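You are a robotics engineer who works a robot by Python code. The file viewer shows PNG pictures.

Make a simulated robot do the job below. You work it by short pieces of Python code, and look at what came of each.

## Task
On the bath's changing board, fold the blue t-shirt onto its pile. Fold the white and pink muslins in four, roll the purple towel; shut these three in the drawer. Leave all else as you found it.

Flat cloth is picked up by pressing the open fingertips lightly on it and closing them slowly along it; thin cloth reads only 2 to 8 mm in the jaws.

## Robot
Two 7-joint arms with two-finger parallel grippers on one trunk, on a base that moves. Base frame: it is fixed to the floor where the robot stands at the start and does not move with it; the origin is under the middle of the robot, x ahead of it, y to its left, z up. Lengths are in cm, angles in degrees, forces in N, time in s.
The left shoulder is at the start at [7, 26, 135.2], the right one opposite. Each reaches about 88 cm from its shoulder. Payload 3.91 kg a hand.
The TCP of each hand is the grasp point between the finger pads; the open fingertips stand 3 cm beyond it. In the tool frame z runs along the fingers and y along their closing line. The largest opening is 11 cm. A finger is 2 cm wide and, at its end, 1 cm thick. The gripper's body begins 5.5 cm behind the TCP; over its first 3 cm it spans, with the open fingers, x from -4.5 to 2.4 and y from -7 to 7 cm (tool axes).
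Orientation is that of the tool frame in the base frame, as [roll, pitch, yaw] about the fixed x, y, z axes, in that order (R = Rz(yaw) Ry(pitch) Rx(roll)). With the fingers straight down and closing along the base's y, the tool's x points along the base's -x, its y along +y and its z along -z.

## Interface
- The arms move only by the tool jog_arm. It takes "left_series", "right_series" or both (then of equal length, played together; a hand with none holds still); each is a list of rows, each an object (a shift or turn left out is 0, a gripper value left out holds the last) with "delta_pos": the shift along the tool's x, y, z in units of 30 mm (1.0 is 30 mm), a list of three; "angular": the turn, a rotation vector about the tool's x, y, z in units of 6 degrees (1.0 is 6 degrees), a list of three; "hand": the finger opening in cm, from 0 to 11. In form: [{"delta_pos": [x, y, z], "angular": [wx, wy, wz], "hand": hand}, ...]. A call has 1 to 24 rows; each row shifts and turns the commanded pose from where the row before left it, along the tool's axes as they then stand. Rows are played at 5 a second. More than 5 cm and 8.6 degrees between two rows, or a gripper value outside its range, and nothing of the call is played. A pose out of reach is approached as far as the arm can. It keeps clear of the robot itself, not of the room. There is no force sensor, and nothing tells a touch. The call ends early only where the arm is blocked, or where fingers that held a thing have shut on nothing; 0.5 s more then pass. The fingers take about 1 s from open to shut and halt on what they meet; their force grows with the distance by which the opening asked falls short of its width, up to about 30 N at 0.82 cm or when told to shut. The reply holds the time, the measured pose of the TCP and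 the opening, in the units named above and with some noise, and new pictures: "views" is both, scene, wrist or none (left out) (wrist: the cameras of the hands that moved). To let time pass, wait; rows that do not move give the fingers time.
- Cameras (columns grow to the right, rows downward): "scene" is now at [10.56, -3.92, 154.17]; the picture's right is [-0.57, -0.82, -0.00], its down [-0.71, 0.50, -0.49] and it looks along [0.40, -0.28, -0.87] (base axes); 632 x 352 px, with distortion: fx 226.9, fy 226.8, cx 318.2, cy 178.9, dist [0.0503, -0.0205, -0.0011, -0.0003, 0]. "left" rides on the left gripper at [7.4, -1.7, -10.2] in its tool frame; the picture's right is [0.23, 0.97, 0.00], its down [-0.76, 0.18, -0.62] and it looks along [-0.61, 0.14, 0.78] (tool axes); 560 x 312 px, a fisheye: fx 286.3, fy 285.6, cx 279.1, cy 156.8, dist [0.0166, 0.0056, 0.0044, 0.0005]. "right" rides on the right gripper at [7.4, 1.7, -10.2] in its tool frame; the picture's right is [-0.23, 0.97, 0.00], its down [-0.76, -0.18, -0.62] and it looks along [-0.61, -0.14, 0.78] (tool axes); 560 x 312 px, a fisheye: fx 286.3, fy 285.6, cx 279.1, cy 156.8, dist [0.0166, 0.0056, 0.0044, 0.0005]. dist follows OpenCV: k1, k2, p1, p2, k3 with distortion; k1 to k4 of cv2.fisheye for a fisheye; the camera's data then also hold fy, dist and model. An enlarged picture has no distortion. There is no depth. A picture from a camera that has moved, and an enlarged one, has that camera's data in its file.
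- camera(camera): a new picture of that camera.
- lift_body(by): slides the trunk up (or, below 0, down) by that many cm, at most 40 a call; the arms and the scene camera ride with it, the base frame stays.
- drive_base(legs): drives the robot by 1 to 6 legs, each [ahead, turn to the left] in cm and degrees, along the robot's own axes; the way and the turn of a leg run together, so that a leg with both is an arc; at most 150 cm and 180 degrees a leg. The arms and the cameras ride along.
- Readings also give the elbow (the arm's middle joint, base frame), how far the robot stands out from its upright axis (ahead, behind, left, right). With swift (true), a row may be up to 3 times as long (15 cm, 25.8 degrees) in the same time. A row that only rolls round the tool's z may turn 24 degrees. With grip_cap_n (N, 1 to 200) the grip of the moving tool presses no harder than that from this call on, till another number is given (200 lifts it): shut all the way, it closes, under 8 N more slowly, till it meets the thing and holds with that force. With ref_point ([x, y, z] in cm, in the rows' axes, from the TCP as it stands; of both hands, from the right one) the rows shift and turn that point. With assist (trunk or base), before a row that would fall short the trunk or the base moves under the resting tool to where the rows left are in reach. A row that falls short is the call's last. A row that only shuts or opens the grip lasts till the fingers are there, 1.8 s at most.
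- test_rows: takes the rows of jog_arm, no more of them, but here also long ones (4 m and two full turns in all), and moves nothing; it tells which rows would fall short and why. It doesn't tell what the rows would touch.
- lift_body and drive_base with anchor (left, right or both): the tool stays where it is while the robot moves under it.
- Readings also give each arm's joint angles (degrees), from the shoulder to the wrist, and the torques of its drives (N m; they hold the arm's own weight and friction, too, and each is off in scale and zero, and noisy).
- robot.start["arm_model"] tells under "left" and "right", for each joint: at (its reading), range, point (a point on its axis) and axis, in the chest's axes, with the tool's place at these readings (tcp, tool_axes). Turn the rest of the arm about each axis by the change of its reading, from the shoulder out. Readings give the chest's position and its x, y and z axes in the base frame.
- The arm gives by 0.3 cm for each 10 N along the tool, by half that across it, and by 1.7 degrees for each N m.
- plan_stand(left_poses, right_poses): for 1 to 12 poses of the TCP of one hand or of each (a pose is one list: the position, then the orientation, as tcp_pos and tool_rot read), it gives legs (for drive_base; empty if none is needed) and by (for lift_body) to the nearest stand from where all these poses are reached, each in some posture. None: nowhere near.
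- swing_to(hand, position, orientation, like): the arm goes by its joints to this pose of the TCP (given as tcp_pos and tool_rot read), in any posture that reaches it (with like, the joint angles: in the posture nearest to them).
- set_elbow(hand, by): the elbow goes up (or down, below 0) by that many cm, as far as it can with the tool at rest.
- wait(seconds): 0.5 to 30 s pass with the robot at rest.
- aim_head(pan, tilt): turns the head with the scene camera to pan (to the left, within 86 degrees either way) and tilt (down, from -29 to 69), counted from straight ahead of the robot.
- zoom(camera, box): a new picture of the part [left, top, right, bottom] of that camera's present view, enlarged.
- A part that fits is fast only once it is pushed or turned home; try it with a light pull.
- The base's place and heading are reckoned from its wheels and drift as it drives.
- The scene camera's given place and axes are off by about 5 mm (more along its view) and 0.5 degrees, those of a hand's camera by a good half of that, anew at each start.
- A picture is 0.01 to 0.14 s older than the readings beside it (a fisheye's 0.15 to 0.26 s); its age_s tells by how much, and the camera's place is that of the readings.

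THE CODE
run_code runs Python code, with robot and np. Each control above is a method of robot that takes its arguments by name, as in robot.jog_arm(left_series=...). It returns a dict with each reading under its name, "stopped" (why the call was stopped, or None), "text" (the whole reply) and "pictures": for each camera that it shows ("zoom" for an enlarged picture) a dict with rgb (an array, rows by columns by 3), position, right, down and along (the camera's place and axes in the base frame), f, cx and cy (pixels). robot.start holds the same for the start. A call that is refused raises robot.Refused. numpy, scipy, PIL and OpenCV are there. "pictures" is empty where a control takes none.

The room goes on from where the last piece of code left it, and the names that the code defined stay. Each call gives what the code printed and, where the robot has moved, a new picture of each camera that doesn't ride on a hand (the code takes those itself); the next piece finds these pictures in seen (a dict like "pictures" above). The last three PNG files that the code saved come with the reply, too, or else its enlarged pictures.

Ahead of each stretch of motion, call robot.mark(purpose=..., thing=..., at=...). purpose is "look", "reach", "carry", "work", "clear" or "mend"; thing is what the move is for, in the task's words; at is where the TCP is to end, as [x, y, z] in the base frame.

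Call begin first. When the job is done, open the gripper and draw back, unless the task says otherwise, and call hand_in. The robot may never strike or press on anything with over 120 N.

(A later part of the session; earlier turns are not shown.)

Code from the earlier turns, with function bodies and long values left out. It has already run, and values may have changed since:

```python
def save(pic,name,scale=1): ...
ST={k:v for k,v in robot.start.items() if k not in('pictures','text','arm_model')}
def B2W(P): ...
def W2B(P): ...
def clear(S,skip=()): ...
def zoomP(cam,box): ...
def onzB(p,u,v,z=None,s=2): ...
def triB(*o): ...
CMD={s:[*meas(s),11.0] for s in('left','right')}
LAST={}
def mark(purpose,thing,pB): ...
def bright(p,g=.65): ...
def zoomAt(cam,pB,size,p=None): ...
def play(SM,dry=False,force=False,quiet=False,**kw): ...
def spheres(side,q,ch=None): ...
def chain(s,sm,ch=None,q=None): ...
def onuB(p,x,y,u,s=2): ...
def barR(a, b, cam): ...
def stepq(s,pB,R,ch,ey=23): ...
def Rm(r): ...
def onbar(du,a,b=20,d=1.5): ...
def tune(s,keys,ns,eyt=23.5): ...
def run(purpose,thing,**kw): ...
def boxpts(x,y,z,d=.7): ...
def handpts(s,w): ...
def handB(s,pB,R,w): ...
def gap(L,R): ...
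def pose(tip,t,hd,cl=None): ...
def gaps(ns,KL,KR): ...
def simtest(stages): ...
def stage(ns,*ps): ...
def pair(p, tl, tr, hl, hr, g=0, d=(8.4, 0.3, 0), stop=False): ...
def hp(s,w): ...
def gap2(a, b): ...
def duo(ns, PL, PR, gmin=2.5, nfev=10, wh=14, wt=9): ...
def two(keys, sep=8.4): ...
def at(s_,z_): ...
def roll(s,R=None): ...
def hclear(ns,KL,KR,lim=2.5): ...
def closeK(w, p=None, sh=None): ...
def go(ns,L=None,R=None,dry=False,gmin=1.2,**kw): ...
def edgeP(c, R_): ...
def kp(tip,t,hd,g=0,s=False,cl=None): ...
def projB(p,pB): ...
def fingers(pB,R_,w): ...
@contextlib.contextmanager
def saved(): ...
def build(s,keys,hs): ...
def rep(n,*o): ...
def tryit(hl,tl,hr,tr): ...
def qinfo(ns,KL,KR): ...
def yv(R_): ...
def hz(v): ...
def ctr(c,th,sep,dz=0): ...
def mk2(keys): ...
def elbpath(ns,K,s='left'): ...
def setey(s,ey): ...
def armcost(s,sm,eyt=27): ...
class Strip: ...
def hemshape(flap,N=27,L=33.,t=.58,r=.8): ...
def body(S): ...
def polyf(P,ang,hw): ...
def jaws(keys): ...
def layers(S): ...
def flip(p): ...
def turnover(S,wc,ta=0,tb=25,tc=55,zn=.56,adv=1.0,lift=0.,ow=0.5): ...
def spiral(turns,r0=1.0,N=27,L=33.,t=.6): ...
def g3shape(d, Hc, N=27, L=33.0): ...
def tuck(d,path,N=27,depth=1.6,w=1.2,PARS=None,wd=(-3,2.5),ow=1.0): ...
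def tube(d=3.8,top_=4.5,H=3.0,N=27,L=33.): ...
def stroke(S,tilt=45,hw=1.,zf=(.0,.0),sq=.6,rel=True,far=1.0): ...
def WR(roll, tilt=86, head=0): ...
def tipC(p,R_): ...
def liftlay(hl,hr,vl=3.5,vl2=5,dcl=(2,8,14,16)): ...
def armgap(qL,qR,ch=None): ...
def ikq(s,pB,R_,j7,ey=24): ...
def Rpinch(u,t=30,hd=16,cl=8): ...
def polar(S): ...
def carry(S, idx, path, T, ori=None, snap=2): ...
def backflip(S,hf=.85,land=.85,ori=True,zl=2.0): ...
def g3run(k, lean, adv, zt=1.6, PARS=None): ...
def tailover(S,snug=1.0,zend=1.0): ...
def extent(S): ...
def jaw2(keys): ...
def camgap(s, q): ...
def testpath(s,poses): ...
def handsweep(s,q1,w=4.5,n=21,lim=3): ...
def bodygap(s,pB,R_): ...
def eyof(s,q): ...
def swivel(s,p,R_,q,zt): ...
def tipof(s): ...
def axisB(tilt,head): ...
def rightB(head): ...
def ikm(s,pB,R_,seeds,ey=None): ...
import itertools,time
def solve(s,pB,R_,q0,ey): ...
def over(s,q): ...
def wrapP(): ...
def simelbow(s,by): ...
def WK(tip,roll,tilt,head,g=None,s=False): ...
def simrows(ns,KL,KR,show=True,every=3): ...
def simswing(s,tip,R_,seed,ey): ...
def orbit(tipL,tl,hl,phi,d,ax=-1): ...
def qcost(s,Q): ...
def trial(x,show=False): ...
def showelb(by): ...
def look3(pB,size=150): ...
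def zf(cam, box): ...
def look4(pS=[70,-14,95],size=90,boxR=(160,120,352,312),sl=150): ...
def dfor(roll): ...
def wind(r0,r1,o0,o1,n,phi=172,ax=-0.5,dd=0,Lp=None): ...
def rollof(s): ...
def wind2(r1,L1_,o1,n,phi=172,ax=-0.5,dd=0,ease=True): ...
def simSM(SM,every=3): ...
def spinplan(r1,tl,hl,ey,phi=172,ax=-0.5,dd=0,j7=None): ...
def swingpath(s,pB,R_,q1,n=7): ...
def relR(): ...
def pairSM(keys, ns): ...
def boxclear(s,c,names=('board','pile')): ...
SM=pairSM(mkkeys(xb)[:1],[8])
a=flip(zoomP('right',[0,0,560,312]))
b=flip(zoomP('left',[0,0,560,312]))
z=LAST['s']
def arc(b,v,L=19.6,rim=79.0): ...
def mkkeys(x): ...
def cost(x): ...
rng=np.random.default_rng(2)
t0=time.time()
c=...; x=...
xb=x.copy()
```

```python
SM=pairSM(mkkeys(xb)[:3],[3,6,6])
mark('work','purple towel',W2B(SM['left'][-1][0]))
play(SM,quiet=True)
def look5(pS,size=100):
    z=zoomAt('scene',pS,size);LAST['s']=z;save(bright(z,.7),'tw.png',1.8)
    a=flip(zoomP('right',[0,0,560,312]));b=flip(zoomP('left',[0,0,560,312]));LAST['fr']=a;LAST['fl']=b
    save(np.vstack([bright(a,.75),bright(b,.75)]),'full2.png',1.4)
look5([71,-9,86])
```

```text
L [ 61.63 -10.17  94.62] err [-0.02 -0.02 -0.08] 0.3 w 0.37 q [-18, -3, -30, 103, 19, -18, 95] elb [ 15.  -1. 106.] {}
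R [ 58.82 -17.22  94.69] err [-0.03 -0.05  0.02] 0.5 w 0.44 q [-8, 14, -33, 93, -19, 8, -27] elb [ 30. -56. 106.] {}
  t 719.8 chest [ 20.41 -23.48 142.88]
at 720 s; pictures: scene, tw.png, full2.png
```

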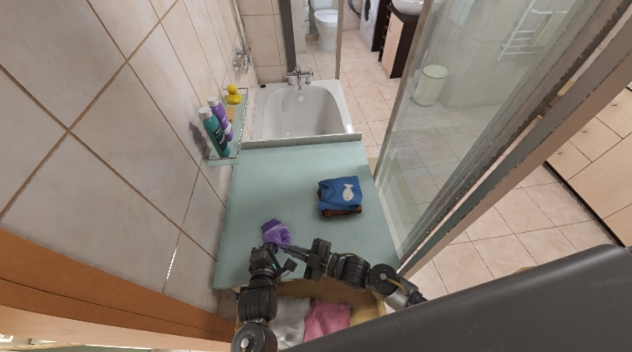

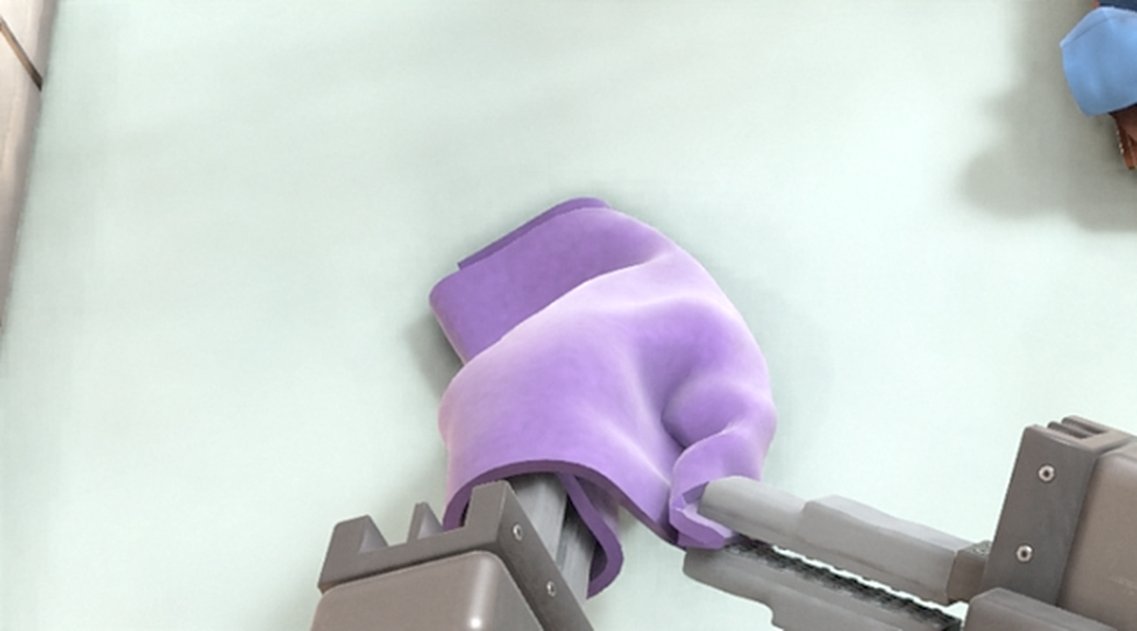

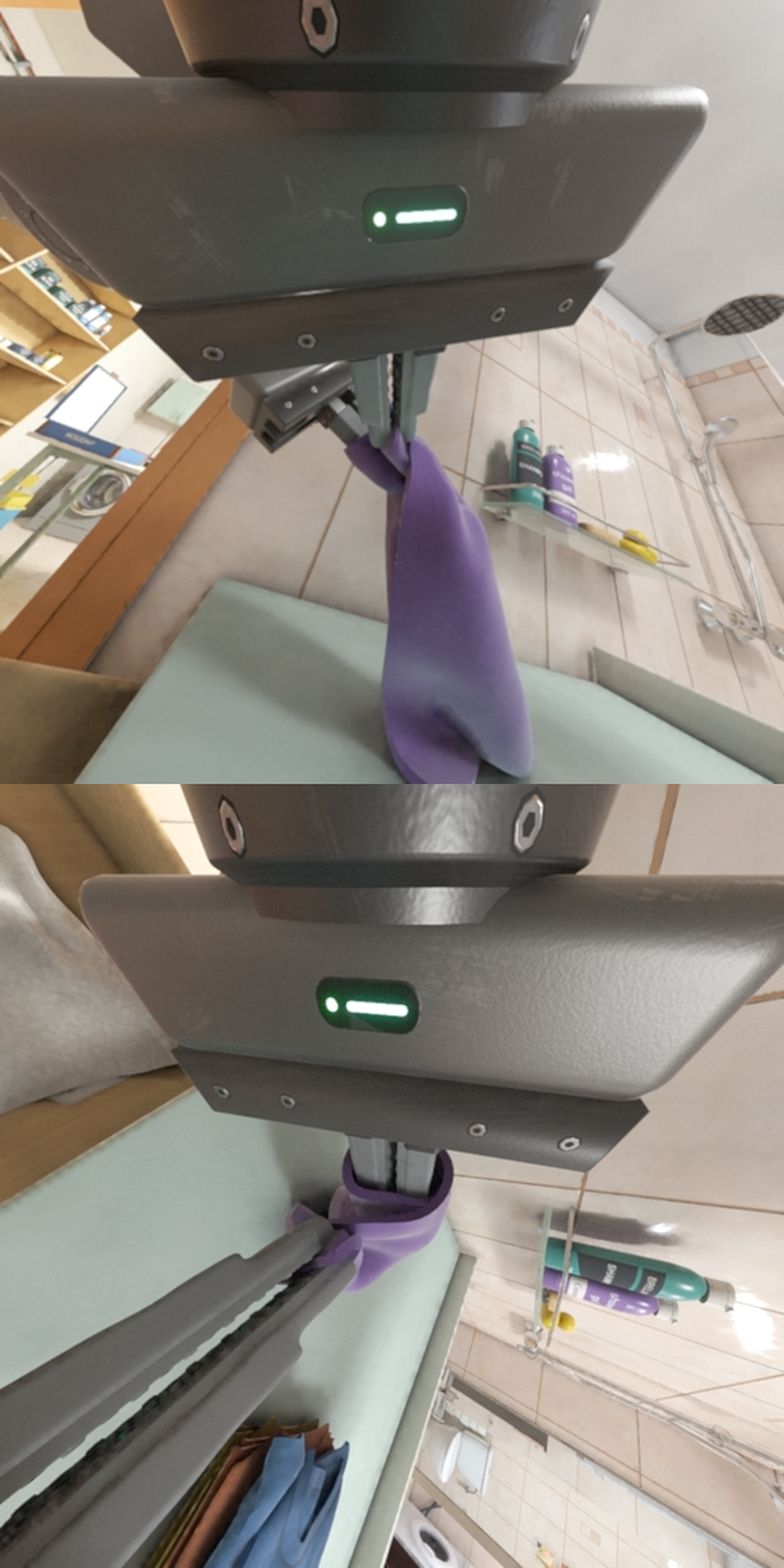

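```python
z=LAST['s']
for nm,(x,y),zz in (('footL',(432,295),82),('footR',(605,203),82),('right',(775,410),82),('right2',(730,310),81.5)): print(nm,onzB(z,x,y,zz,1.8).round(1))
a=zf('right',(235,182,405,312));b=zf('left',(185,95,335,215));LAST['fr']=a;LAST['fl']=b
A=bright(a,.65);B_=bright(b,.65);print(A.shape,B_.shape)
save(A,'r.png',1.6);save(B_,'l.png',1.6)
```

```text
footL [74.2 -3.8 82. ]
footR [77.1 -9.7 82. ]
right [ 68.8 -15.4  82. ]
right2 [ 72.9 -13.9  81.5]
(560, 560, 3) (560, 560, 3)
at 720 s; pictures: r.png, l.png
```

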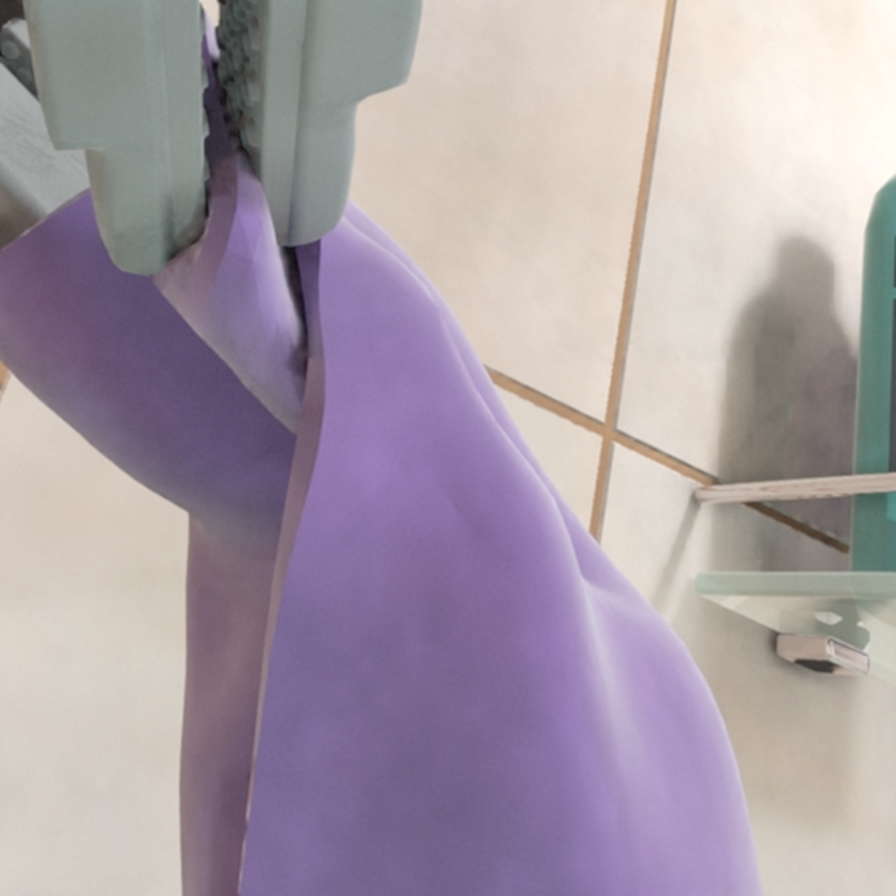

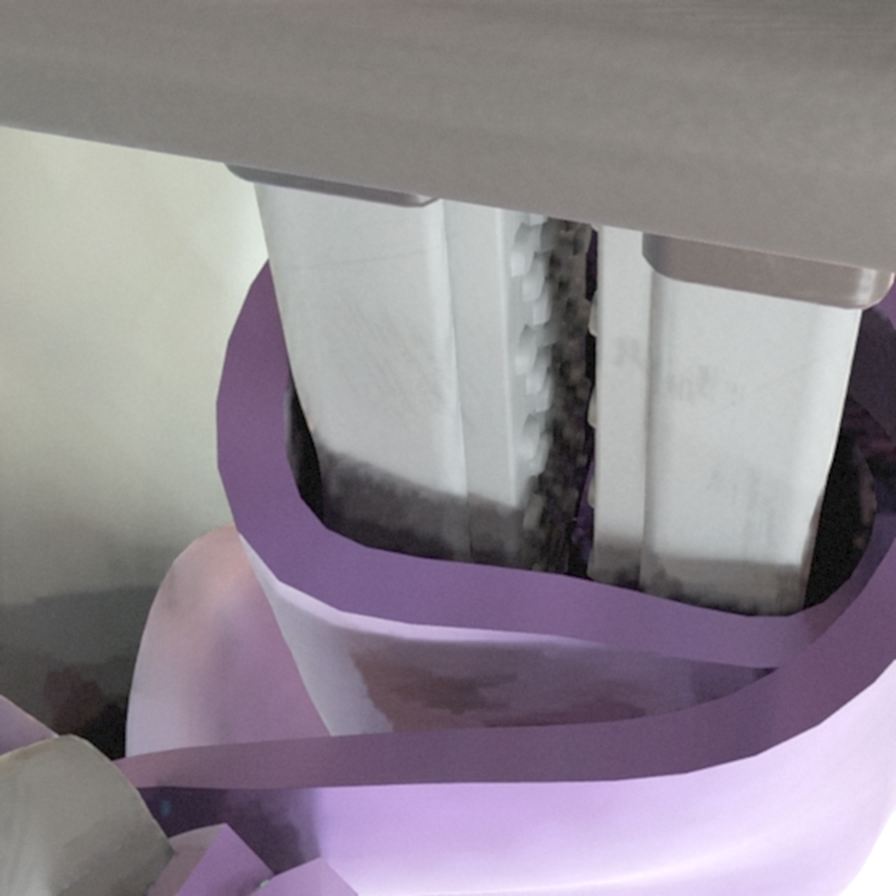

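```python
a=zf('right',(250,202,400,312));a2=zf('right',(265,222,385,312));b=zf('left',(170,270,270,312))
pl=flip(zoomP('left',[0,0,560,312]));print(pl['rgb'].shape)
def zq(cam,x,y,size):
    # square around (x,y) of the 784-px-wide upright full picture (as shown at 1.4)
    x,y=x/1.4,(y/1.4-124);x0=np.clip(x-size/2,0,560-size);y0=np.clip(y-size/2,0,312-size);return zf(cam,(x0,y0,x0+size,y0+size))
print(pl['f'],pl['cx'],pl['cy'])
a=zoomAt('right',[67,-13,81],150);b=zoomAt('left',[65,-13,81],90);LAST['fr']=a;LAST['fl']=b
save(np.hstack([bright(a,.65),bright(b,.65)]),'r.png',1.4)
```

```text
(560, 560, 3)
170.2 281.0 278.2
at 720 s; pictures: r.png
```

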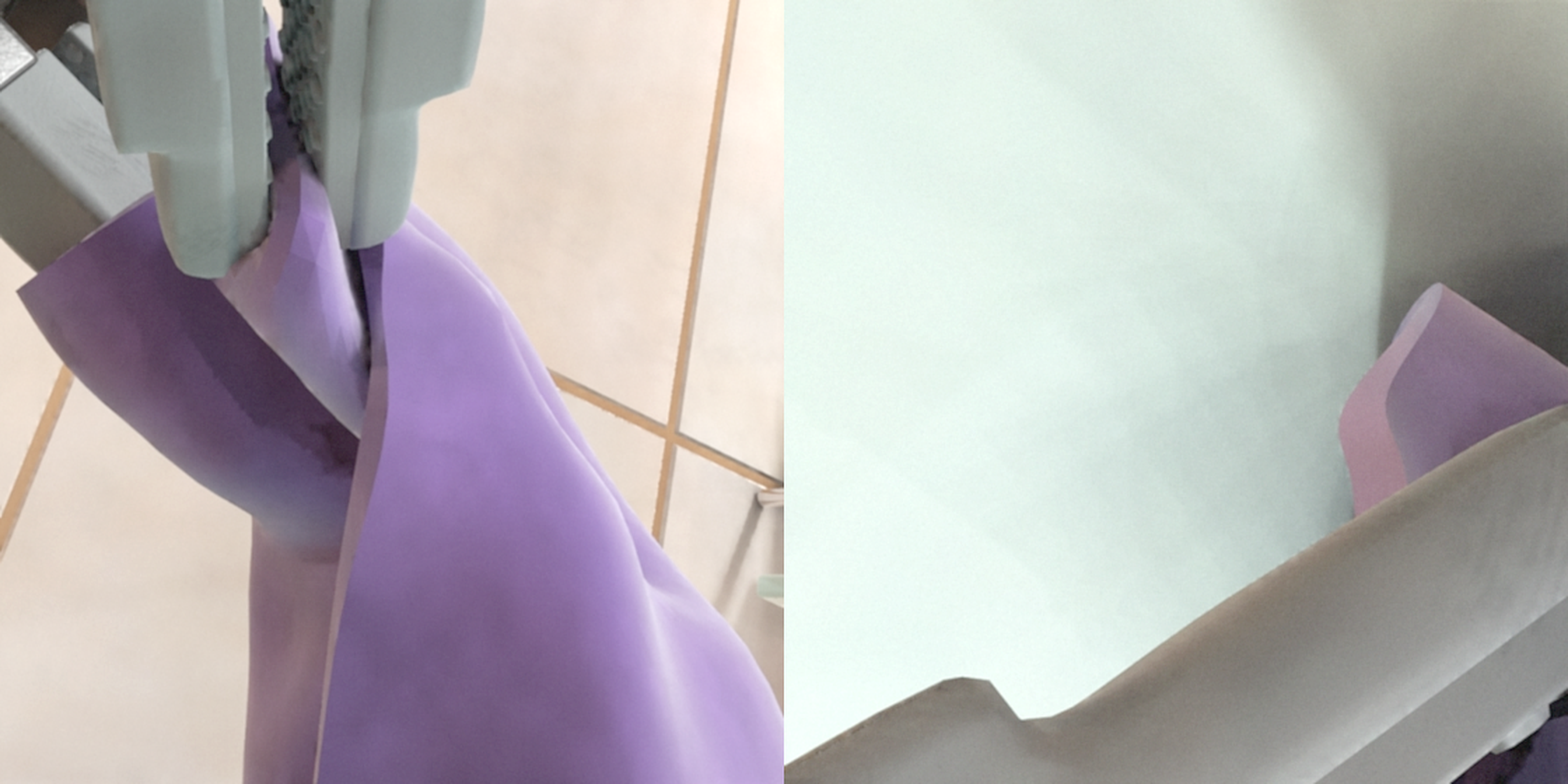

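```python
a=flip(zoomP('right',[0,0,560,312]));LAST['fr']=a
im=bright(a,.6)[380:560,220:420];save(im,'r.png',5)
b=LAST['fl'];print(onzB(b,1440-784,290,81,1.4).round(1),onzB(b,1340-784,430,81,1.4).round(1))
for nm,(x,y) in (('a',(385,700)),('b',(405,778)),('c',(478,770)),('d',(530,772)),('dent',(438,710))): print(nm,onzB(a,x,y,80.5,1.4).round(1))
```

```text
[ 66.6 -10.7  81. ] [ 66.8 -12.7  81. ]
a [68.2 -7.1 80.5]
b [ 66.8 -12.6  80.5]
c [ 71.8 -11.6  80.5]
d [ 75.9 -11.3  80.5]
dent [72.4 -7.1 80.5]
at 720 s; pictures: r.png
```

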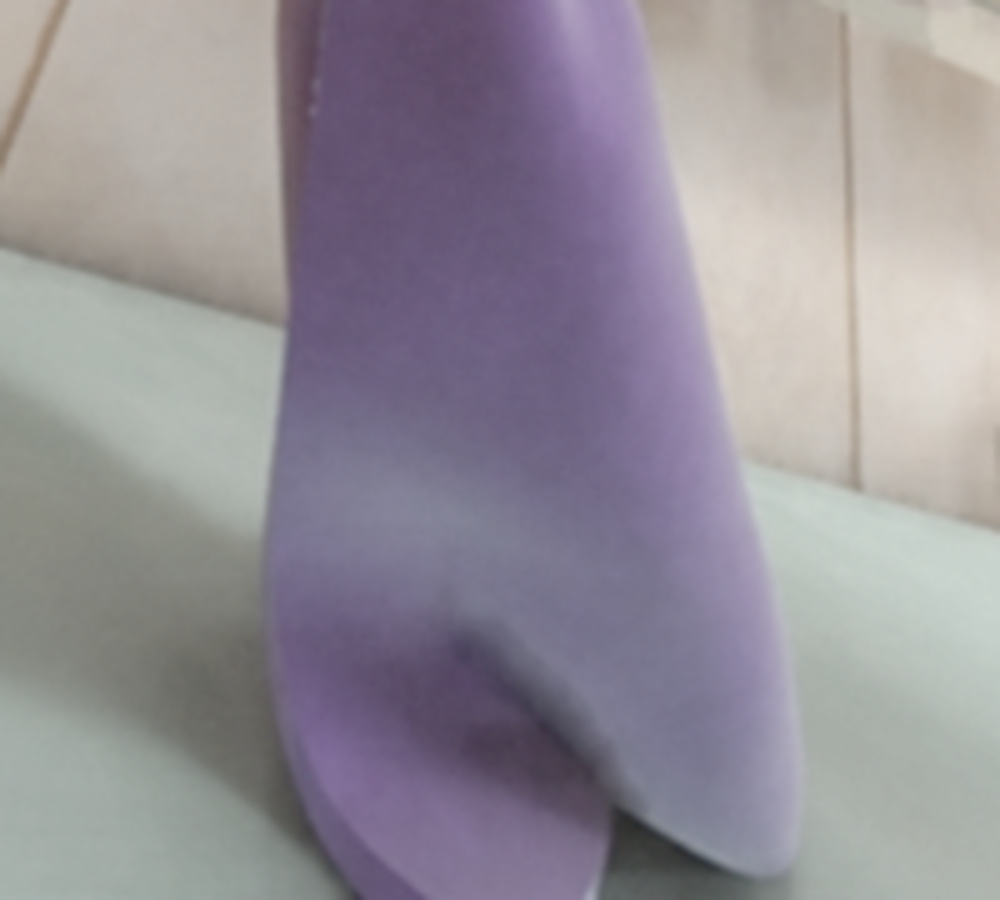

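```python
def mkkeys(x):
    h1,h2,h3,h4,hr1,hr2,hr4,ro1,ro2,ro4,tr1,tr2,tr4,r2,ph,t2=x;mix=lambda a,b,t:a+(b-a)*t
    return [([72,-8,100],mix(105,r2,.4),63,h1,mix(190,ph,.4),4.5,0,ro1,tr1,hr1),([79.5,-7,103],r2,t2,h2,ph,4.5,0,ro2,tr2,hr2),
            ([76.5,-7.5,97],r2,t2+5,(h2+h3)/2,ph,4.5,0,mix(ro2,ro4,.3),mix(tr2,tr4,.3),mix(hr2,hr4,.3)),([67,-9,90.5],r2,72,h3,ph,4.5,0,mix(ro2,ro4,.65),mix(tr2,tr4,.65),mix(hr2,hr4,.65)),([59.5,-10,83.3],r2,83,h4,ph+5,4.5,0,ro4,tr4,hr4)]
def cost(x):
    SM=pairSM(mkkeys(x),[2,2,1,2,2]);c=0
    for s in SM:
        Q,E,_=chain(s,SM[s]);c+=E.max()*5
        c+=max(max(0,2.5-eyof(s,q))*2+max(0,3.2-min(v[0] for k,v in clear(spheres(s,q)[:-2]).items() if k!='board'))*1.5+max(0,abs(q[4])-70)/5+max(0,q[6]-167)/2 for i,q in enumerate(Q))
    c+=max(0,2.2-min(gap2(a,b) for a,b in zip(SM['left'],SM['right'])))*3+max(0,1.8-boxclear('right',SM['right'][-1]))*2
    return c+0.02*abs(x[13]-172)+0.02*abs(x[14]-(190-(x[13]-105)))+0.004*np.abs(x[7:10]-20).sum()+0.02*abs(x[3]-2)+0.02*max(0,x[15]-55)
rng=np.random.default_rng(3);x=np.array([-5,-8,-5,-2,62,62,62,30,30,30,80,75,72,168,125,57.]);c=cost(x);print(c);t0=time.time()
while time.time()-t0<40:
    y=x+rng.normal(0,1,16)*[3,3,3,3,3,3,3,6,6,6,3,3,3,3,3,2]*(rng.random(16)<.3);cy=cost(y)
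    if cy<c: x,c=y,cy
print(x.round(1),c);xb=x.copy()
with saved(): simSM(pairSM(mkkeys(xb),[6,7,4,6,6]),2)
```

```text
13.320088586824925
[-16.7 -20.5 -12.9  -4.1  64.7  57.3  73.3  20.4  34.9  29.7  69.3  79.
  63.4 151.6 140.1  50.7] 0.7193021570549761
   1 L[-15, 0, -28, 106, 13, -25, 101] m4.6 el[16, 0, 106] R[-6, 13, -32, 99, -21, -5, -20] m13.5 el[32, -55, 106] gap2.6
   3 L[-9, 3, -25, 109, 3, -35, 115] m6.8 el[20, 3, 105] R[0, 13, -31, 105, -27, -21, -8] m13.1 el[36, -54, 106] gap2.7
   5 L[-3, 4, -22, 109, -8, -42, 129] m8.0 el[24, 5, 105] R[7, 12, -31, 107, -32, -29, 1] m12.6 el[40, -53, 106] gap2.7
   7 L[3, 3, -18, 108, -17, -49, 143] m7.3 el[27, 5, 105] R[10, 11, -30, 105, -32, -28, 0] m12.0 el[42, -52, 107] gap2.6
   9 L[9, -1, -12, 104, -27, -56, 157] m5.2 el[32, 4, 106] R[13, 10, -30, 101, -28, -25, -7] m11.2 el[43, -51, 107] gap2.4
  11 L[13, -4, -8, 101, -34, -62, 165] m3.1 el[35, 2, 107] R[15, 9, -30, 98, -24, -22, -14] m10.4 el[44, -50, 107] gap2.2
  13 L[13, -4, -8, 100, -32, -61, 165] m3.2 el[35, 2, 107] R[15, 9, -30, 97, -24, -21, -15] m10.5 el[44, -50, 107] gap2.2
  15 L[7, -1, -15, 100, -17, -52, 158] m4.7 el[31, 3, 106] R[13, 10, -31, 95, -26, -18, -15] m11.3 el[44, -51, 107] gap2.3
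  17 L[2, 0, -18, 99, -9, -42, 154] m5.1 el[27, 3, 105] R[11, 11, -32, 94, -27, -17, -15] m11.9 el[42, -52, 107] gap2.2
  19 L[-5, 0, -19, 98, -5, -30, 150] m5.4 el[22, 2, 105] R[7, 12, -34, 96, -27, -17, -17] m12.6 el[40, -53, 106] gap2.2
  21 L[-11, 0, -20, 95, -3, -15, 148] m5.5 el[19, 2, 105] R[3, 13, -35, 97, -26, -17, -18] m13.2 el[38, -54, 106] gap2.2
  23 L[-15, 0, -20, 90, -1, -2, 146] m5.1 el[16, 1, 106] R[0, 14, -36, 97, -25, -16, -21] m13.7 el[36, -55, 106] gap2.2
  25 L[-18, -2, -20, 82, 2, 13, 144] m3.8 el[15, -1, 106] R[-2, 15, -38, 95, -25, -15, -23] m14.1 el[34, -55, 106] gap2.3
  27 L[-18, -4, -19, 73, 4, 25, 144] m2.4 el[15, -2, 106] R[-3, 15, -39, 92, -25, -13, -25] m14.3 el[33, -56, 106] gap2.3
  28 L[-18, -5, -19, 70, 5, 29, 144] m1.9 el[15, -3, 106] R[-4, 15, -39, 91, -25, -12, -26] m14.3 el[33, -56, 106] gap2.3
   {'left': (0.01, {}), 'right': (0.01, {'post': (3.4, 5)})} [5.5, 4.1]
at 720 s; pictures: none, as the robot has not moved
```

```python
cost0=cost
def cost2(x): return cost0(x)+0.05*abs(x[13]-175)
bests=[]
for seed,x in ((4,np.array([-18,-14,-12,-5,64,57,73,20,35,30,70,80,64,172,123,55.])),(5,np.array([-22,-12,-12,-5,64,60,73,20,20,20,75,82,66,175,120,53.]))):
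    rng=np.random.default_rng(seed);c=cost2(x);t0=time.time()
    while time.time()-t0<25:
        y=x+rng.normal(0,1,16)*[3,2,3,3,3,3,3,6,6,6,3,3,3,3,3,2]*(rng.random(16)<.3);cy=cost2(y)
        if cy<c: x,c=y,cy
    print(x.round(1),c);bests.append((c,x))
xb=min(bests,key=lambda b:b[0])[1]
with saved(): simSM(pairSM(mkkeys(xb),[6,7,4,6,6]),2)
```

```text
[-21.8 -14.8 -12.5  -5.3  63.   61.1  72.5  24.3  28.8  31.7  70.9  86.
  54.2 163.2 123.   53.6] 2.2969082505518537
[-21.  -15.8  -9.1  -1.8  67.4  58.7  75.1  18.9  39.4  44.9  77.8  88.1
  62.8 159.2 126.   51.8] 1.5397395011202133
   1 L[-14, 1, -28, 106, 11, -26, 104] m5.5 el[17, 1, 105] R[-5, 13, -32, 97, -22, 0, -20] m13.5 el[32, -55, 106] gap2.6
   3 L[-7, 6, -24, 109, -4, -35, 122] m9.0 el[20, 6, 105] R[0, 13, -31, 101, -27, -10, -9] m13.2 el[35, -54, 106] gap2.8
   5 L[-1, 8, -21, 109, -15, -41, 138] m10.2 el[24, 8, 105] R[6, 12, -30, 102, -31, -15, -2] m12.8 el[39, -53, 106] gap2.6
   7 L[4, 5, -18, 107, -20, -48, 151] m8.4 el[28, 6, 105] R[10, 11, -29, 100, -30, -14, -3] m12.3 el[41, -52, 106] gap2.4
   9 L[8, 0, -14, 105, -24, -56, 162] m5.4 el[31, 4, 106] R[13, 10, -30, 96, -26, -11, -12] m11.2 el[43, -51, 107] gap2.2
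  11 L[11, -4, -12, 102, -21, -62, 167] m3.0 el[34, 2, 107] R[15, 8, -30, 92, -22, -8, -21] m10.2 el[44, -50, 107] gap2.2
  13 L[11, -3, -15, 102, -15, -61, 166] m3.3 el[33, 2, 106] R[15, 8, -31, 91, -21, -7, -23] m10.4 el[44, -50, 107] gap2.2
  15 L[6, -1, -20, 100, -5, -51, 162] m4.6 el[30, 3, 106] R[14, 10, -32, 90, -23, -7, -23] m11.4 el[44, -51, 107] gap2.3
  17 L[1, 0, -22, 99, 0, -41, 159] m5.0 el[27, 3, 105] R[13, 12, -34, 90, -25, -8, -24] m12.3 el[43, -52, 107] gap2.3
  19 L[-5, 0, -24, 98, 4, -29, 157] m5.4 el[22, 2, 105] R[9, 13, -36, 93, -25, -10, -26] m13.2 el[41, -53, 107] gap2.2
  21 L[-11, 1, -25, 95, 6, -15, 156] m5.7 el[19, 2, 105] R[6, 15, -38, 95, -25, -12, -28] m14.0 el[39, -54, 106] gap2.2
  23 L[-15, 0, -25, 90, 8, -2, 155] m5.3 el[16, 1, 106] R[3, 16, -39, 96, -24, -13, -31] m14.6 el[38, -55, 106] gap2.2
  25 L[-17, -1, -25, 81, 10, 13, 155] m4.1 el[15, 0, 106] R[1, 17, -42, 95, -24, -13, -34] m15.1 el[36, -56, 106] gap2.2
  27 L[-17, -4, -24, 72, 12, 25, 156] m2.6 el[15, -2, 106] R[0, 17, -43, 93, -24, -13, -36] m15.3 el[35, -56, 106] gap2.2
  28 L[-17, -5, -24, 69, 13, 29, 156] m2.1 el[15, -2, 106] R[-1, 17, -44, 92, -24, -13, -37] m15.4 el[35, -57, 106] gap2.2
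   {'left': (0.01, {'wall': (3.0, 8)}), 'right': (0.01, {'post': (3.0, 5)})} [7.0, 4.9]
at 720 s; pictures: none, as the robot has not moved
```

```python
xb[13]=158;xb[14]=128
SM=pairSM(mkkeys(xb)[:2],[7,8])
print([round(float(gap2(a,b)),1) for a,b in zip(SM['left'],SM['right'])])
mark('mend','purple towel',W2B(SM['left'][-1][0]))
play(SM)
look5([79,-8,92])
```

```text
[2.6, 2.6, 2.7, 2.7, 2.8, 2.7, 2.6, 2.5, 2.4, 2.3, 2.2, 2.2, 2.2, 2.3, 2.2]
rows 15 max step 2.1 cm 5.6 deg
  left q [12, -5, -12, 102, -19, -63, 165] ikerr 0.00 dq 8 maxJ5 21 elb [ 34.   1. 107.] {'wall': (3.0, 8)}
  right q [15, 8, -30, 92, -21, -7, -22] ikerr 0.00 dq 5 maxJ5 31 elb [ 44. -50. 107.] {}
  test: every row is in reach
L [ 77.23  -6.39 104.87] err [-0.   -0.03  0.01] 0.5 w 0.37 q [10, -10, -8, 102, -17, -64, 156] elb [ 34.  -2. 107.] {}
R [ 76.22 -12.08 108.32] err [-0.06 -0.11 -0.04] 0.5 w 0.41 q [15, 8, -31, 92, -20, -8, -22] elb [ 44. -50. 107.] {}
  t 723.4 chest [ 20.39 -23.45 142.85]
at 726 s; pictures: scene, tw.png, full2.png
```

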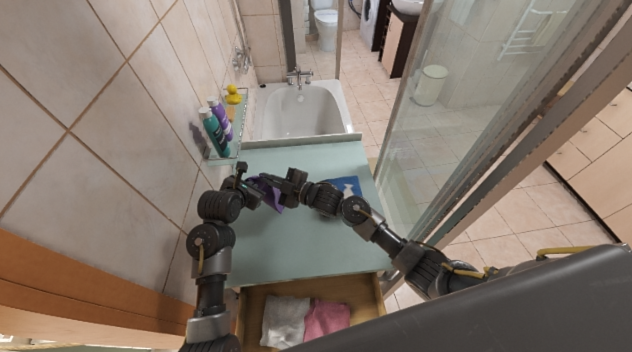

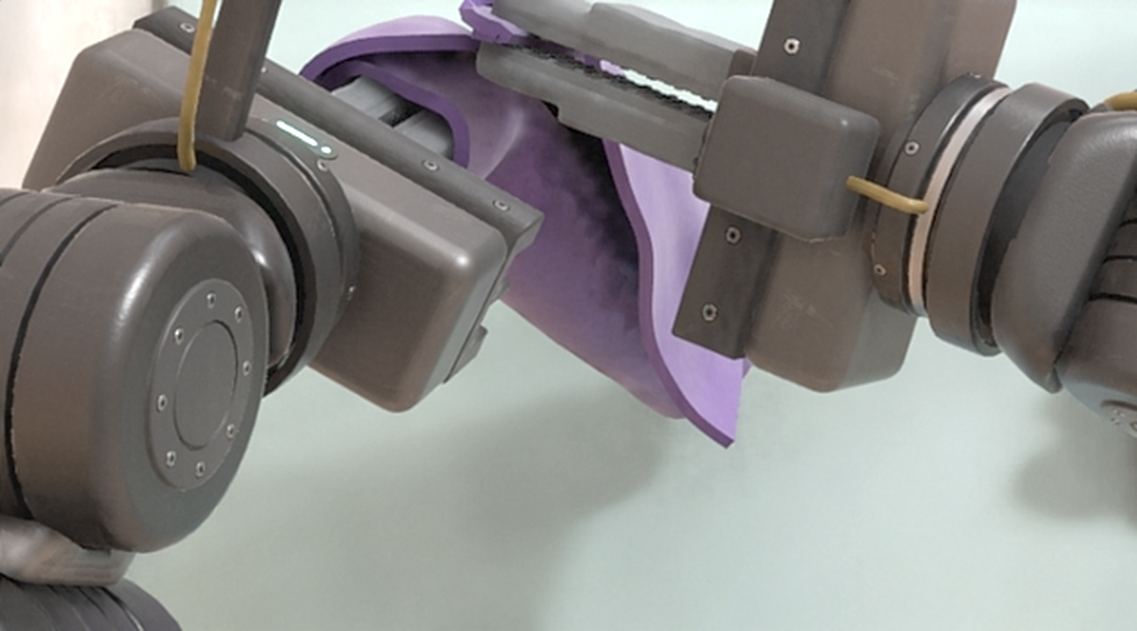

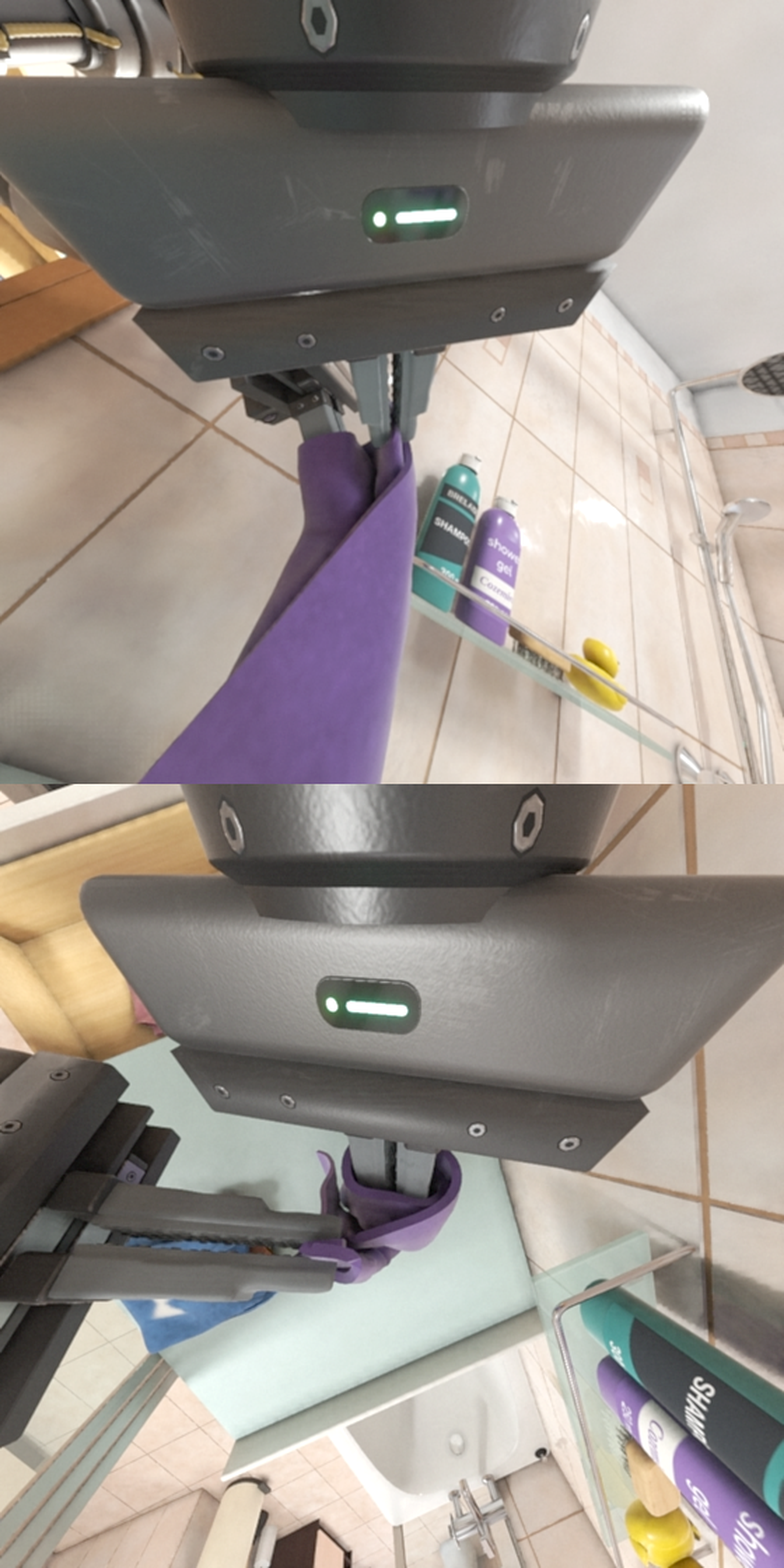

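```python
z=LAST['s']
print(triB((z,730,445,1.8),(LAST['fl'],319,1152-784,1.4)))
for zz in (82,84,86):
    print(zz,'near rim',onzB(z,675,418,zz,1.8).round(1),'right',onzB(z,750,365,zz,1.8).round(1))
print(eyof('left',np.array(ST['left_joint angles'])),relR(),rollof('left'),rollof('right'))
z=zoomAt('scene',[77,-12,88],60);LAST['s']=z;save(bright(z,.65),'tw.png',1.8)
b=zoomAt('left',[77,-12,88],170);LAST['fl']=b;save(bright(b,.7),'l.png',1.5)
```

```text
(array([ 75.14, -12.93,  89.08]), array([0.18, 0.18]))
82 near rim [ 80.6 -10.1  82. ] right [ 82.6 -12.8  82. ]
84 near rim [ 79.5 -10.5  84. ] right [ 81.3 -13.1  84. ]
86 near rim [ 78.3 -10.8  86. ] right [ 80.1 -13.3  86. ]
-0.4 (np.float64(127.98356301646909), np.float64(4.5018531770830075), np.float64(0.002085797320348448)) (158.0, 51.8, -15.8) (39.4, 88.1, 58.7)
at 726 s; pictures: tw.png, l.png
```

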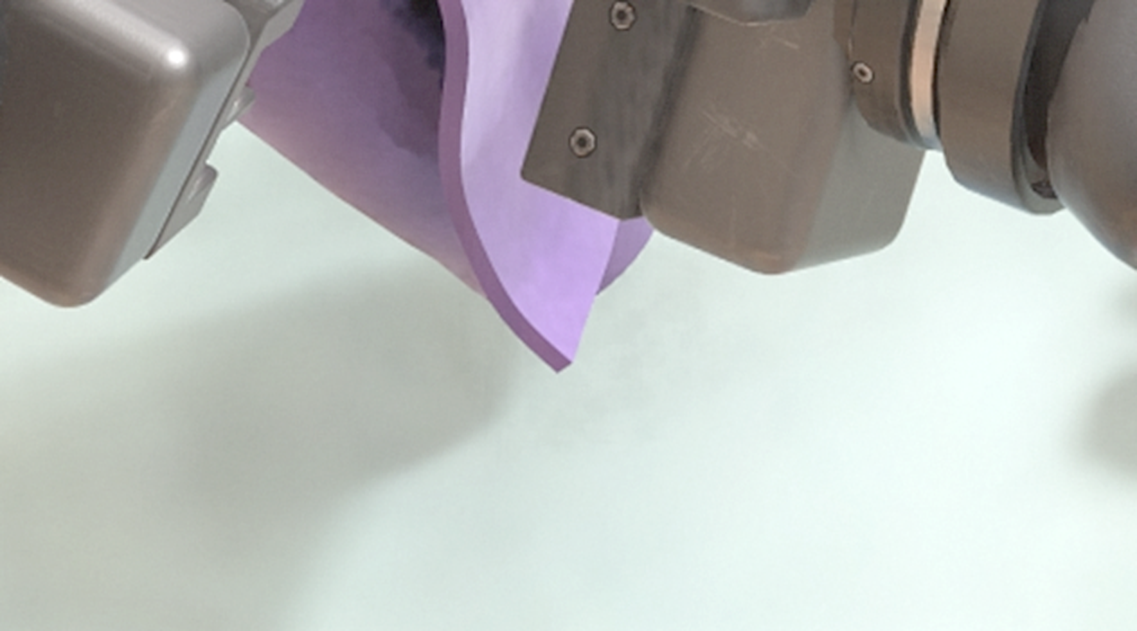

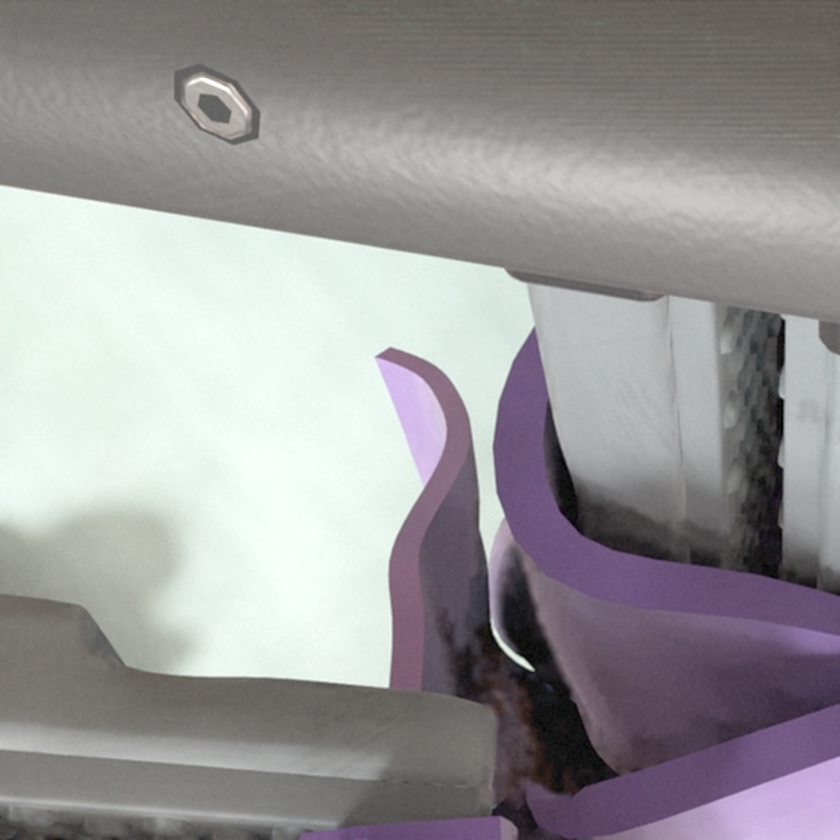

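```python
def mkkeys(x):
    h1,h2,h3,h4,hr1,hr2,hr4,ro1,ro2,ro4,tr1,tr2,tr4,r2,ph,t2=x;mix=lambda a,b,t:a+(b-a)*t
    return [([79,-6,103.5],mix(158,r2,.5),t2,h1,mix(128,ph,.5),4.5,0,ro1,tr1,hr1),([79,-5.5,103],r2,t2,h2,ph,4.5,0,ro2,tr2,hr2),
            ([76.5,-9,97.5],r2,t2+5,(h2+h3)/2,ph,4.5,0,mix(ro2,ro4,.3),mix(tr2,tr4,.3),mix(hr2,hr4,.3)),([71,-12,94],r2,66,h3,ph,4.5,0,mix(ro2,ro4,.65),mix(tr2,tr4,.65),mix(hr2,hr4,.65)),([64,-13.5,91],r2,74,h4,ph,4.5,0,ro4,tr4,hr4)]
def cost(x):
    SM=pairSM(mkkeys(x),[3,3,1,1,2]);c=0
    for s in SM:
        Q,E,_=chain(s,SM[s]);c+=E.max()*5
        c+=max(max(0,min(2.5,.8*(i+1))-eyof(s,q))*2+max(0,3.2-min(v[0] for k,v in clear(spheres(s,q)[:-2]).items() if k!='board'))*1.5+max(0,abs(q[4])-70)/5+max(0,q[6]-167)/2 for i,q in enumerate(Q))
    c+=max(0,2.1-min(gap2(a,b) for a,b in zip(SM['left'],SM['right'])))*3+max(0,1.5-min(boxclear(s,SM[s][-1]) for s in SM))*2
    return c+0.02*abs(x[14]-248)+0.05*abs(x[14]-(128+(158-x[13])))+0.004*np.abs(x[7:10]-25).sum()+0.01*abs(x[3]-2)+0.03*max(0,x[15]-48)
bests=[]
for seed,x in ((4,np.array([-18,-16,-12,-5,60,62,70,35,30,30,88,88,85,45,241,50.])),(5,np.array([-18,-14,-12,-5,62,68,73,50,60,60,88,90,88,40,246,50.]))):
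    rng=np.random.default_rng(seed);c=cost(x);t0=time.time()
    while time.time()-t0<25:
        y=x+rng.normal(0,1,16)*[3,2,3,3,3,3,3,6,6,6,3,3,3,3,3,2]*(rng.random(16)<.3);cy=cost(y)
        if cy<c: x,c=y,cy
    print(x.round(1),c);bests.append((c,x))
xb=min(bests,key=lambda b:b[0])[1]
with saved(): simSM(pairSM(mkkeys(xb),[8,8,4,4,4]),2)
```

```text
[-27.9 -12.6 -22.3   1.5  51.4  67.4  77.7  25.   24.2  21.7  91.4  88.7
 103.8  62.3 223.9  51.8] 9.823085053426665
[-30.   -9.2  -8.5  -6.8  63.   68.6  72.5  27.2  24.6  61.3  89.7  92.4
  84.8  47.1 238.9  50.8] 7.932591023899638
   1 L[12, -9, -4, 102, -29, -64, 153] m-0.0 el[34, -1, 107] R[14, 9, -30, 92, -21, -6, -20] m10.4 el[44, -50, 107] gap2.4
   3 L[14, -8, 1, 100, -46, -63, 148] m1.1 el[36, 0, 107] R[13, 8, -30, 92, -22, -5, -17] m10.3 el[43, -50, 107] gap2.5
   5 L[18, -4, 1, 98, -58, -60, 143] m4.7 el[37, 3, 108] R[12, 8, -30, 92, -23, -3, -15] m9.9 el[42, -50, 106] gap2.8
   7 L[19, 1, -3, 97, -61, -56, 134] m7.7 el[38, 6, 108] R[11, 7, -30, 90, -24, -1, -14] m9.5 el[42, -49, 106] gap3.1
   9 L[19, 4, -9, 99, -54, -56, 120] m9.4 el[37, 8, 108] R[12, 7, -31, 87, -25, 2, -14] m9.3 el[42, -49, 106] gap3.2
  11 L[18, 8, -19, 102, -38, -59, 103] m11.2 el[36, 10, 108] R[12, 7, -31, 84, -26, 6, -14] m9.1 el[43, -49, 107] gap2.8
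  13 L[19, 12, -31, 104, -20, -62, 89] m13.7 el[36, 12, 109] R[13, 7, -32, 80, -27, 9, -14] m9.0 el[43, -49, 107] gap2.6
  15 L[21, 15, -38, 104, -11, -64, 84] m15.2 el[37, 14, 109] R[14, 7, -32, 78, -28, 11, -14] m9.0 el[44, -48, 107] gap2.5
  17 L[21, 16, -47, 102, 2, -59, 80] m15.9 el[36, 14, 109] R[14, 8, -34, 76, -27, 14, -19] m10.1 el[44, -50, 107] gap2.5
  19 L[20, 16, -57, 99, 19, -52, 74] m15.2 el[35, 14, 109] R[12, 11, -36, 74, -26, 19, -27] m11.8 el[43, -52, 107] gap2.4
  21 L[16, 16, -63, 97, 31, -43, 68] m13.9 el[33, 13, 108] R[10, 14, -38, 74, -24, 21, -33] m13.3 el[42, -53, 107] gap2.3
  23 L[12, 15, -67, 95, 40, -33, 64] m13.3 el[30, 12, 107] R[7, 16, -41, 75, -22, 22, -40] m14.7 el[40, -55, 107] gap2.2
  25 L[6, 14, -70, 92, 47, -22, 62] m12.7 el[27, 11, 106] R[4, 18, -44, 76, -20, 23, -49] m15.8 el[38, -56, 106] gap2.2
  27 L[2, 13, -72, 89, 51, -14, 61] m12.0 el[24, 9, 105] R[2, 19, -46, 77, -17, 23, -55] m16.5 el[37, -57, 106] gap2.1
   {'left': (0.0, {'wall': (-3.1, 7)}), 'right': (0.01, {'post': (3.0, 7), 'board': (2.3, 15)})} [9.6, 3.9]
at 726 s; pictures: none, as the robot has not moved
```

```python
tipA=[79.3,-7.2,103];RA=WR(138,52,-13)
qA,e=solve('left',tipC(tipA,RA),RA,ST['left_joint angles'],22.5);swingpath('left',tipC(tipA,RA),RA,qA,4)
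def mkkeys(x):
    h1,h2,h3,h4,hr1,hr2,hr4,ro1,ro2,ro4,tr1,tr2,tr4,r2,ph,t2=x;mix=lambda a,b,t:a+(b-a)*t
    return [([78.5,-7,103.5],mix(138,r2,.45),t2,h1,mix(128,ph,.55),4.5,0,ro1,tr1,hr1),([78,-6.5,103],r2,t2,h2,ph,4.5,0,ro2,tr2,hr2),
            ([75.5,-10,97.5],r2,t2+5,(h2+h3)/2,ph,4.5,0,mix(ro2,ro4,.3),mix(tr2,tr4,.3),mix(hr2,hr4,.3)),([70,-13,94],r2,66,h3,ph,4.5,0,mix(ro2,ro4,.65),mix(tr2,tr4,.65),mix(hr2,hr4,.65)),([63,-14.5,91],r2,74,h4,ph,4.5,0,ro4,tr4,hr4)]
def cost(x):
    SM=pairSM(mkkeys(x),[3,3,1,1,2]);c=0
    for s in SM:
        Q,E,_=chain(s,SM[s]);c+=E.max()*5
        c+=max(max(0,2.5-eyof(s,q))*2+max(0,3.5-min(v[0] for k,v in clear(spheres(s,q)[:-2]).items() if k!='board'))*1.5+max(0,abs(q[4])-70)/5+max(0,q[6]-167)/2 for i,q in enumerate(Q))
    c+=max(0,2.1-min(gap2(a,b) for a,b in zip(SM['left'],SM['right'])))*3+max(0,1.5-min(boxclear(s,SM[s][-1]) for s in SM))*2
    return c+0.02*abs(x[14]-248)+0.05*abs(x[14]-(128+(158-x[13])))+0.004*np.abs(x[7:10]-25).sum()+0.01*abs(x[3]-2)+0.03*max(0,x[15]-50)
bests=[]
with saved():
    ST['left_joint angles']=qA.tolist();CMD['left']=[B2W(tipC(tipA,RA)),RA,0.0]
    for seed,x in ((4,np.array([-13,-13,-12,-5,63,68,72,28,25,40,89,92,88,42,244,52.])),(5,np.array([-15,-15,-15,-7,62,66,73,30,40,60,88,90,85,40,246,54.]))):
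        rng=np.random.default_rng(seed);c=cost(x);t0=time.time()
        while time.time()-t0<25:
            y=x+rng.normal(0,1,16)*[2,2,3,3,3,3,3,6,6,6,3,3,3,3,3,2]*(rng.random(16)<.3);cy=cost(y)
            if cy<c: x,c=y,cy
        print(x.round(1),c);bests.append((c,x))
    xb=min(bests,key=lambda b:b[0])[1]
    simSM(pairSM(mkkeys(xb),[7,7,4,4,4]),2)
```

```text
[ 11.  -4. -17. 103.  -9. -63. 142.] [ 33.   2. 106.] {}
   [79.4, -6.9, 102.9] d4.6 ax-0.0 m-0 g2.3
   [79.5, -7.0, 103.0] d4.4 ax0.0 m1 g2.3
   [79.4, -7.1, 103.1] d4.4 ax0.0 m2 g2.1
   [79.3, -7.2, 103.0] d4.3 ax0.0 m3 g1.9
[ -8.  -23.  -22.   -6.2  53.   62.7  75.2  26.   24.9  43.6 101.1  92.5
  69.6  51.8 233.8  39.8] 3.6753308419564177
[-18.6 -16.  -22.1  -6.4  63.   70.3  73.   25.   24.7  63.1  87.1  93.5
  85.2  39.9 246.1  49.9] 13.07605112263652
   1 L[14, -2, -21, 103, -7, -67, 139] m4.2 el[35, 3, 107] R[12, 8, -29, 91, -19, -2, -21] m9.8 el[43, -50, 107] gap2.5
   3 L[17, 0, -24, 103, -10, -74, 135] m5.8 el[37, 5, 107] R[9, 6, -28, 89, -17, 5, -20] m8.8 el[41, -49, 106] gap2.6
   5 L[19, 0, -23, 102, -16, -79, 130] m6.1 el[38, 5, 108] R[7, 4, -27, 87, -15, 12, -20] m7.7 el[39, -48, 106] gap2.6
   7 L[19, 0, -21, 102, -24, -80, 122] m6.2 el[38, 5, 108] R[5, 4, -28, 86, -15, 13, -20] m7.4 el[38, -48, 105] gap2.7
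   9 L[19, -4, -12, 101, -41, -79, 107] m4.2 el[38, 3, 108] R[5, 4, -29, 86, -17, 12, -20] m7.4 el[38, -48, 105] gap3.1
  11 L[20, -7, -2, 99, -60, -77, 94] m2.7 el[39, 1, 109] R[7, 4, -30, 85, -19, 9, -18] m7.4 el[39, -48, 106] gap2.8
  13 L[22, -8, 1, 97, -68, -76, 90] m2.9 el[40, 1, 109] R[9, 5, -31, 86, -22, 5, -16] m7.9 el[40, -48, 106] gap2.6
  15 L[18, -1, -11, 99, -52, -69, 86] m5.7 el[37, 4, 108] R[9, 8, -32, 85, -23, 5, -17] m9.6 el[40, -50, 106] gap2.5
  17 L[14, 5, -25, 99, -29, -61, 79] m8.6 el[34, 8, 107] R[8, 11, -34, 84, -24, 6, -21] m11.8 el[40, -52, 106] gap2.4
  19 L[7, 10, -35, 101, -7, -45, 69] m11.4 el[29, 10, 106] R[6, 14, -36, 85, -25, 5, -24] m13.7 el[39, -54, 106] gap2.3
  21 L[0, 11, -39, 99, 4, -26, 61] m11.8 el[24, 9, 105] R[4, 17, -38, 86, -25, 4, -27] m15.4 el[38, -56, 106] gap2.3
  23 L[-9, 7, -41, 96, 16, -14, 53] m8.9 el[19, 5, 105] R[2, 20, -40, 89, -25, 1, -31] m17.3 el[37, -58, 107] gap2.2
  25 L[-15, 1, -42, 92, 26, -4, 48] m5.2 el[16, 1, 106] R[0, 22, -41, 92, -25, -1, -34] m18.7 el[36, -60, 107] gap2.2
   {'left': (0.01, {'wall': (1.1, 7)}), 'right': (0.01, {})} [11.4, 3.7]
at 726 s; pictures: none, as the robot has not moved
```

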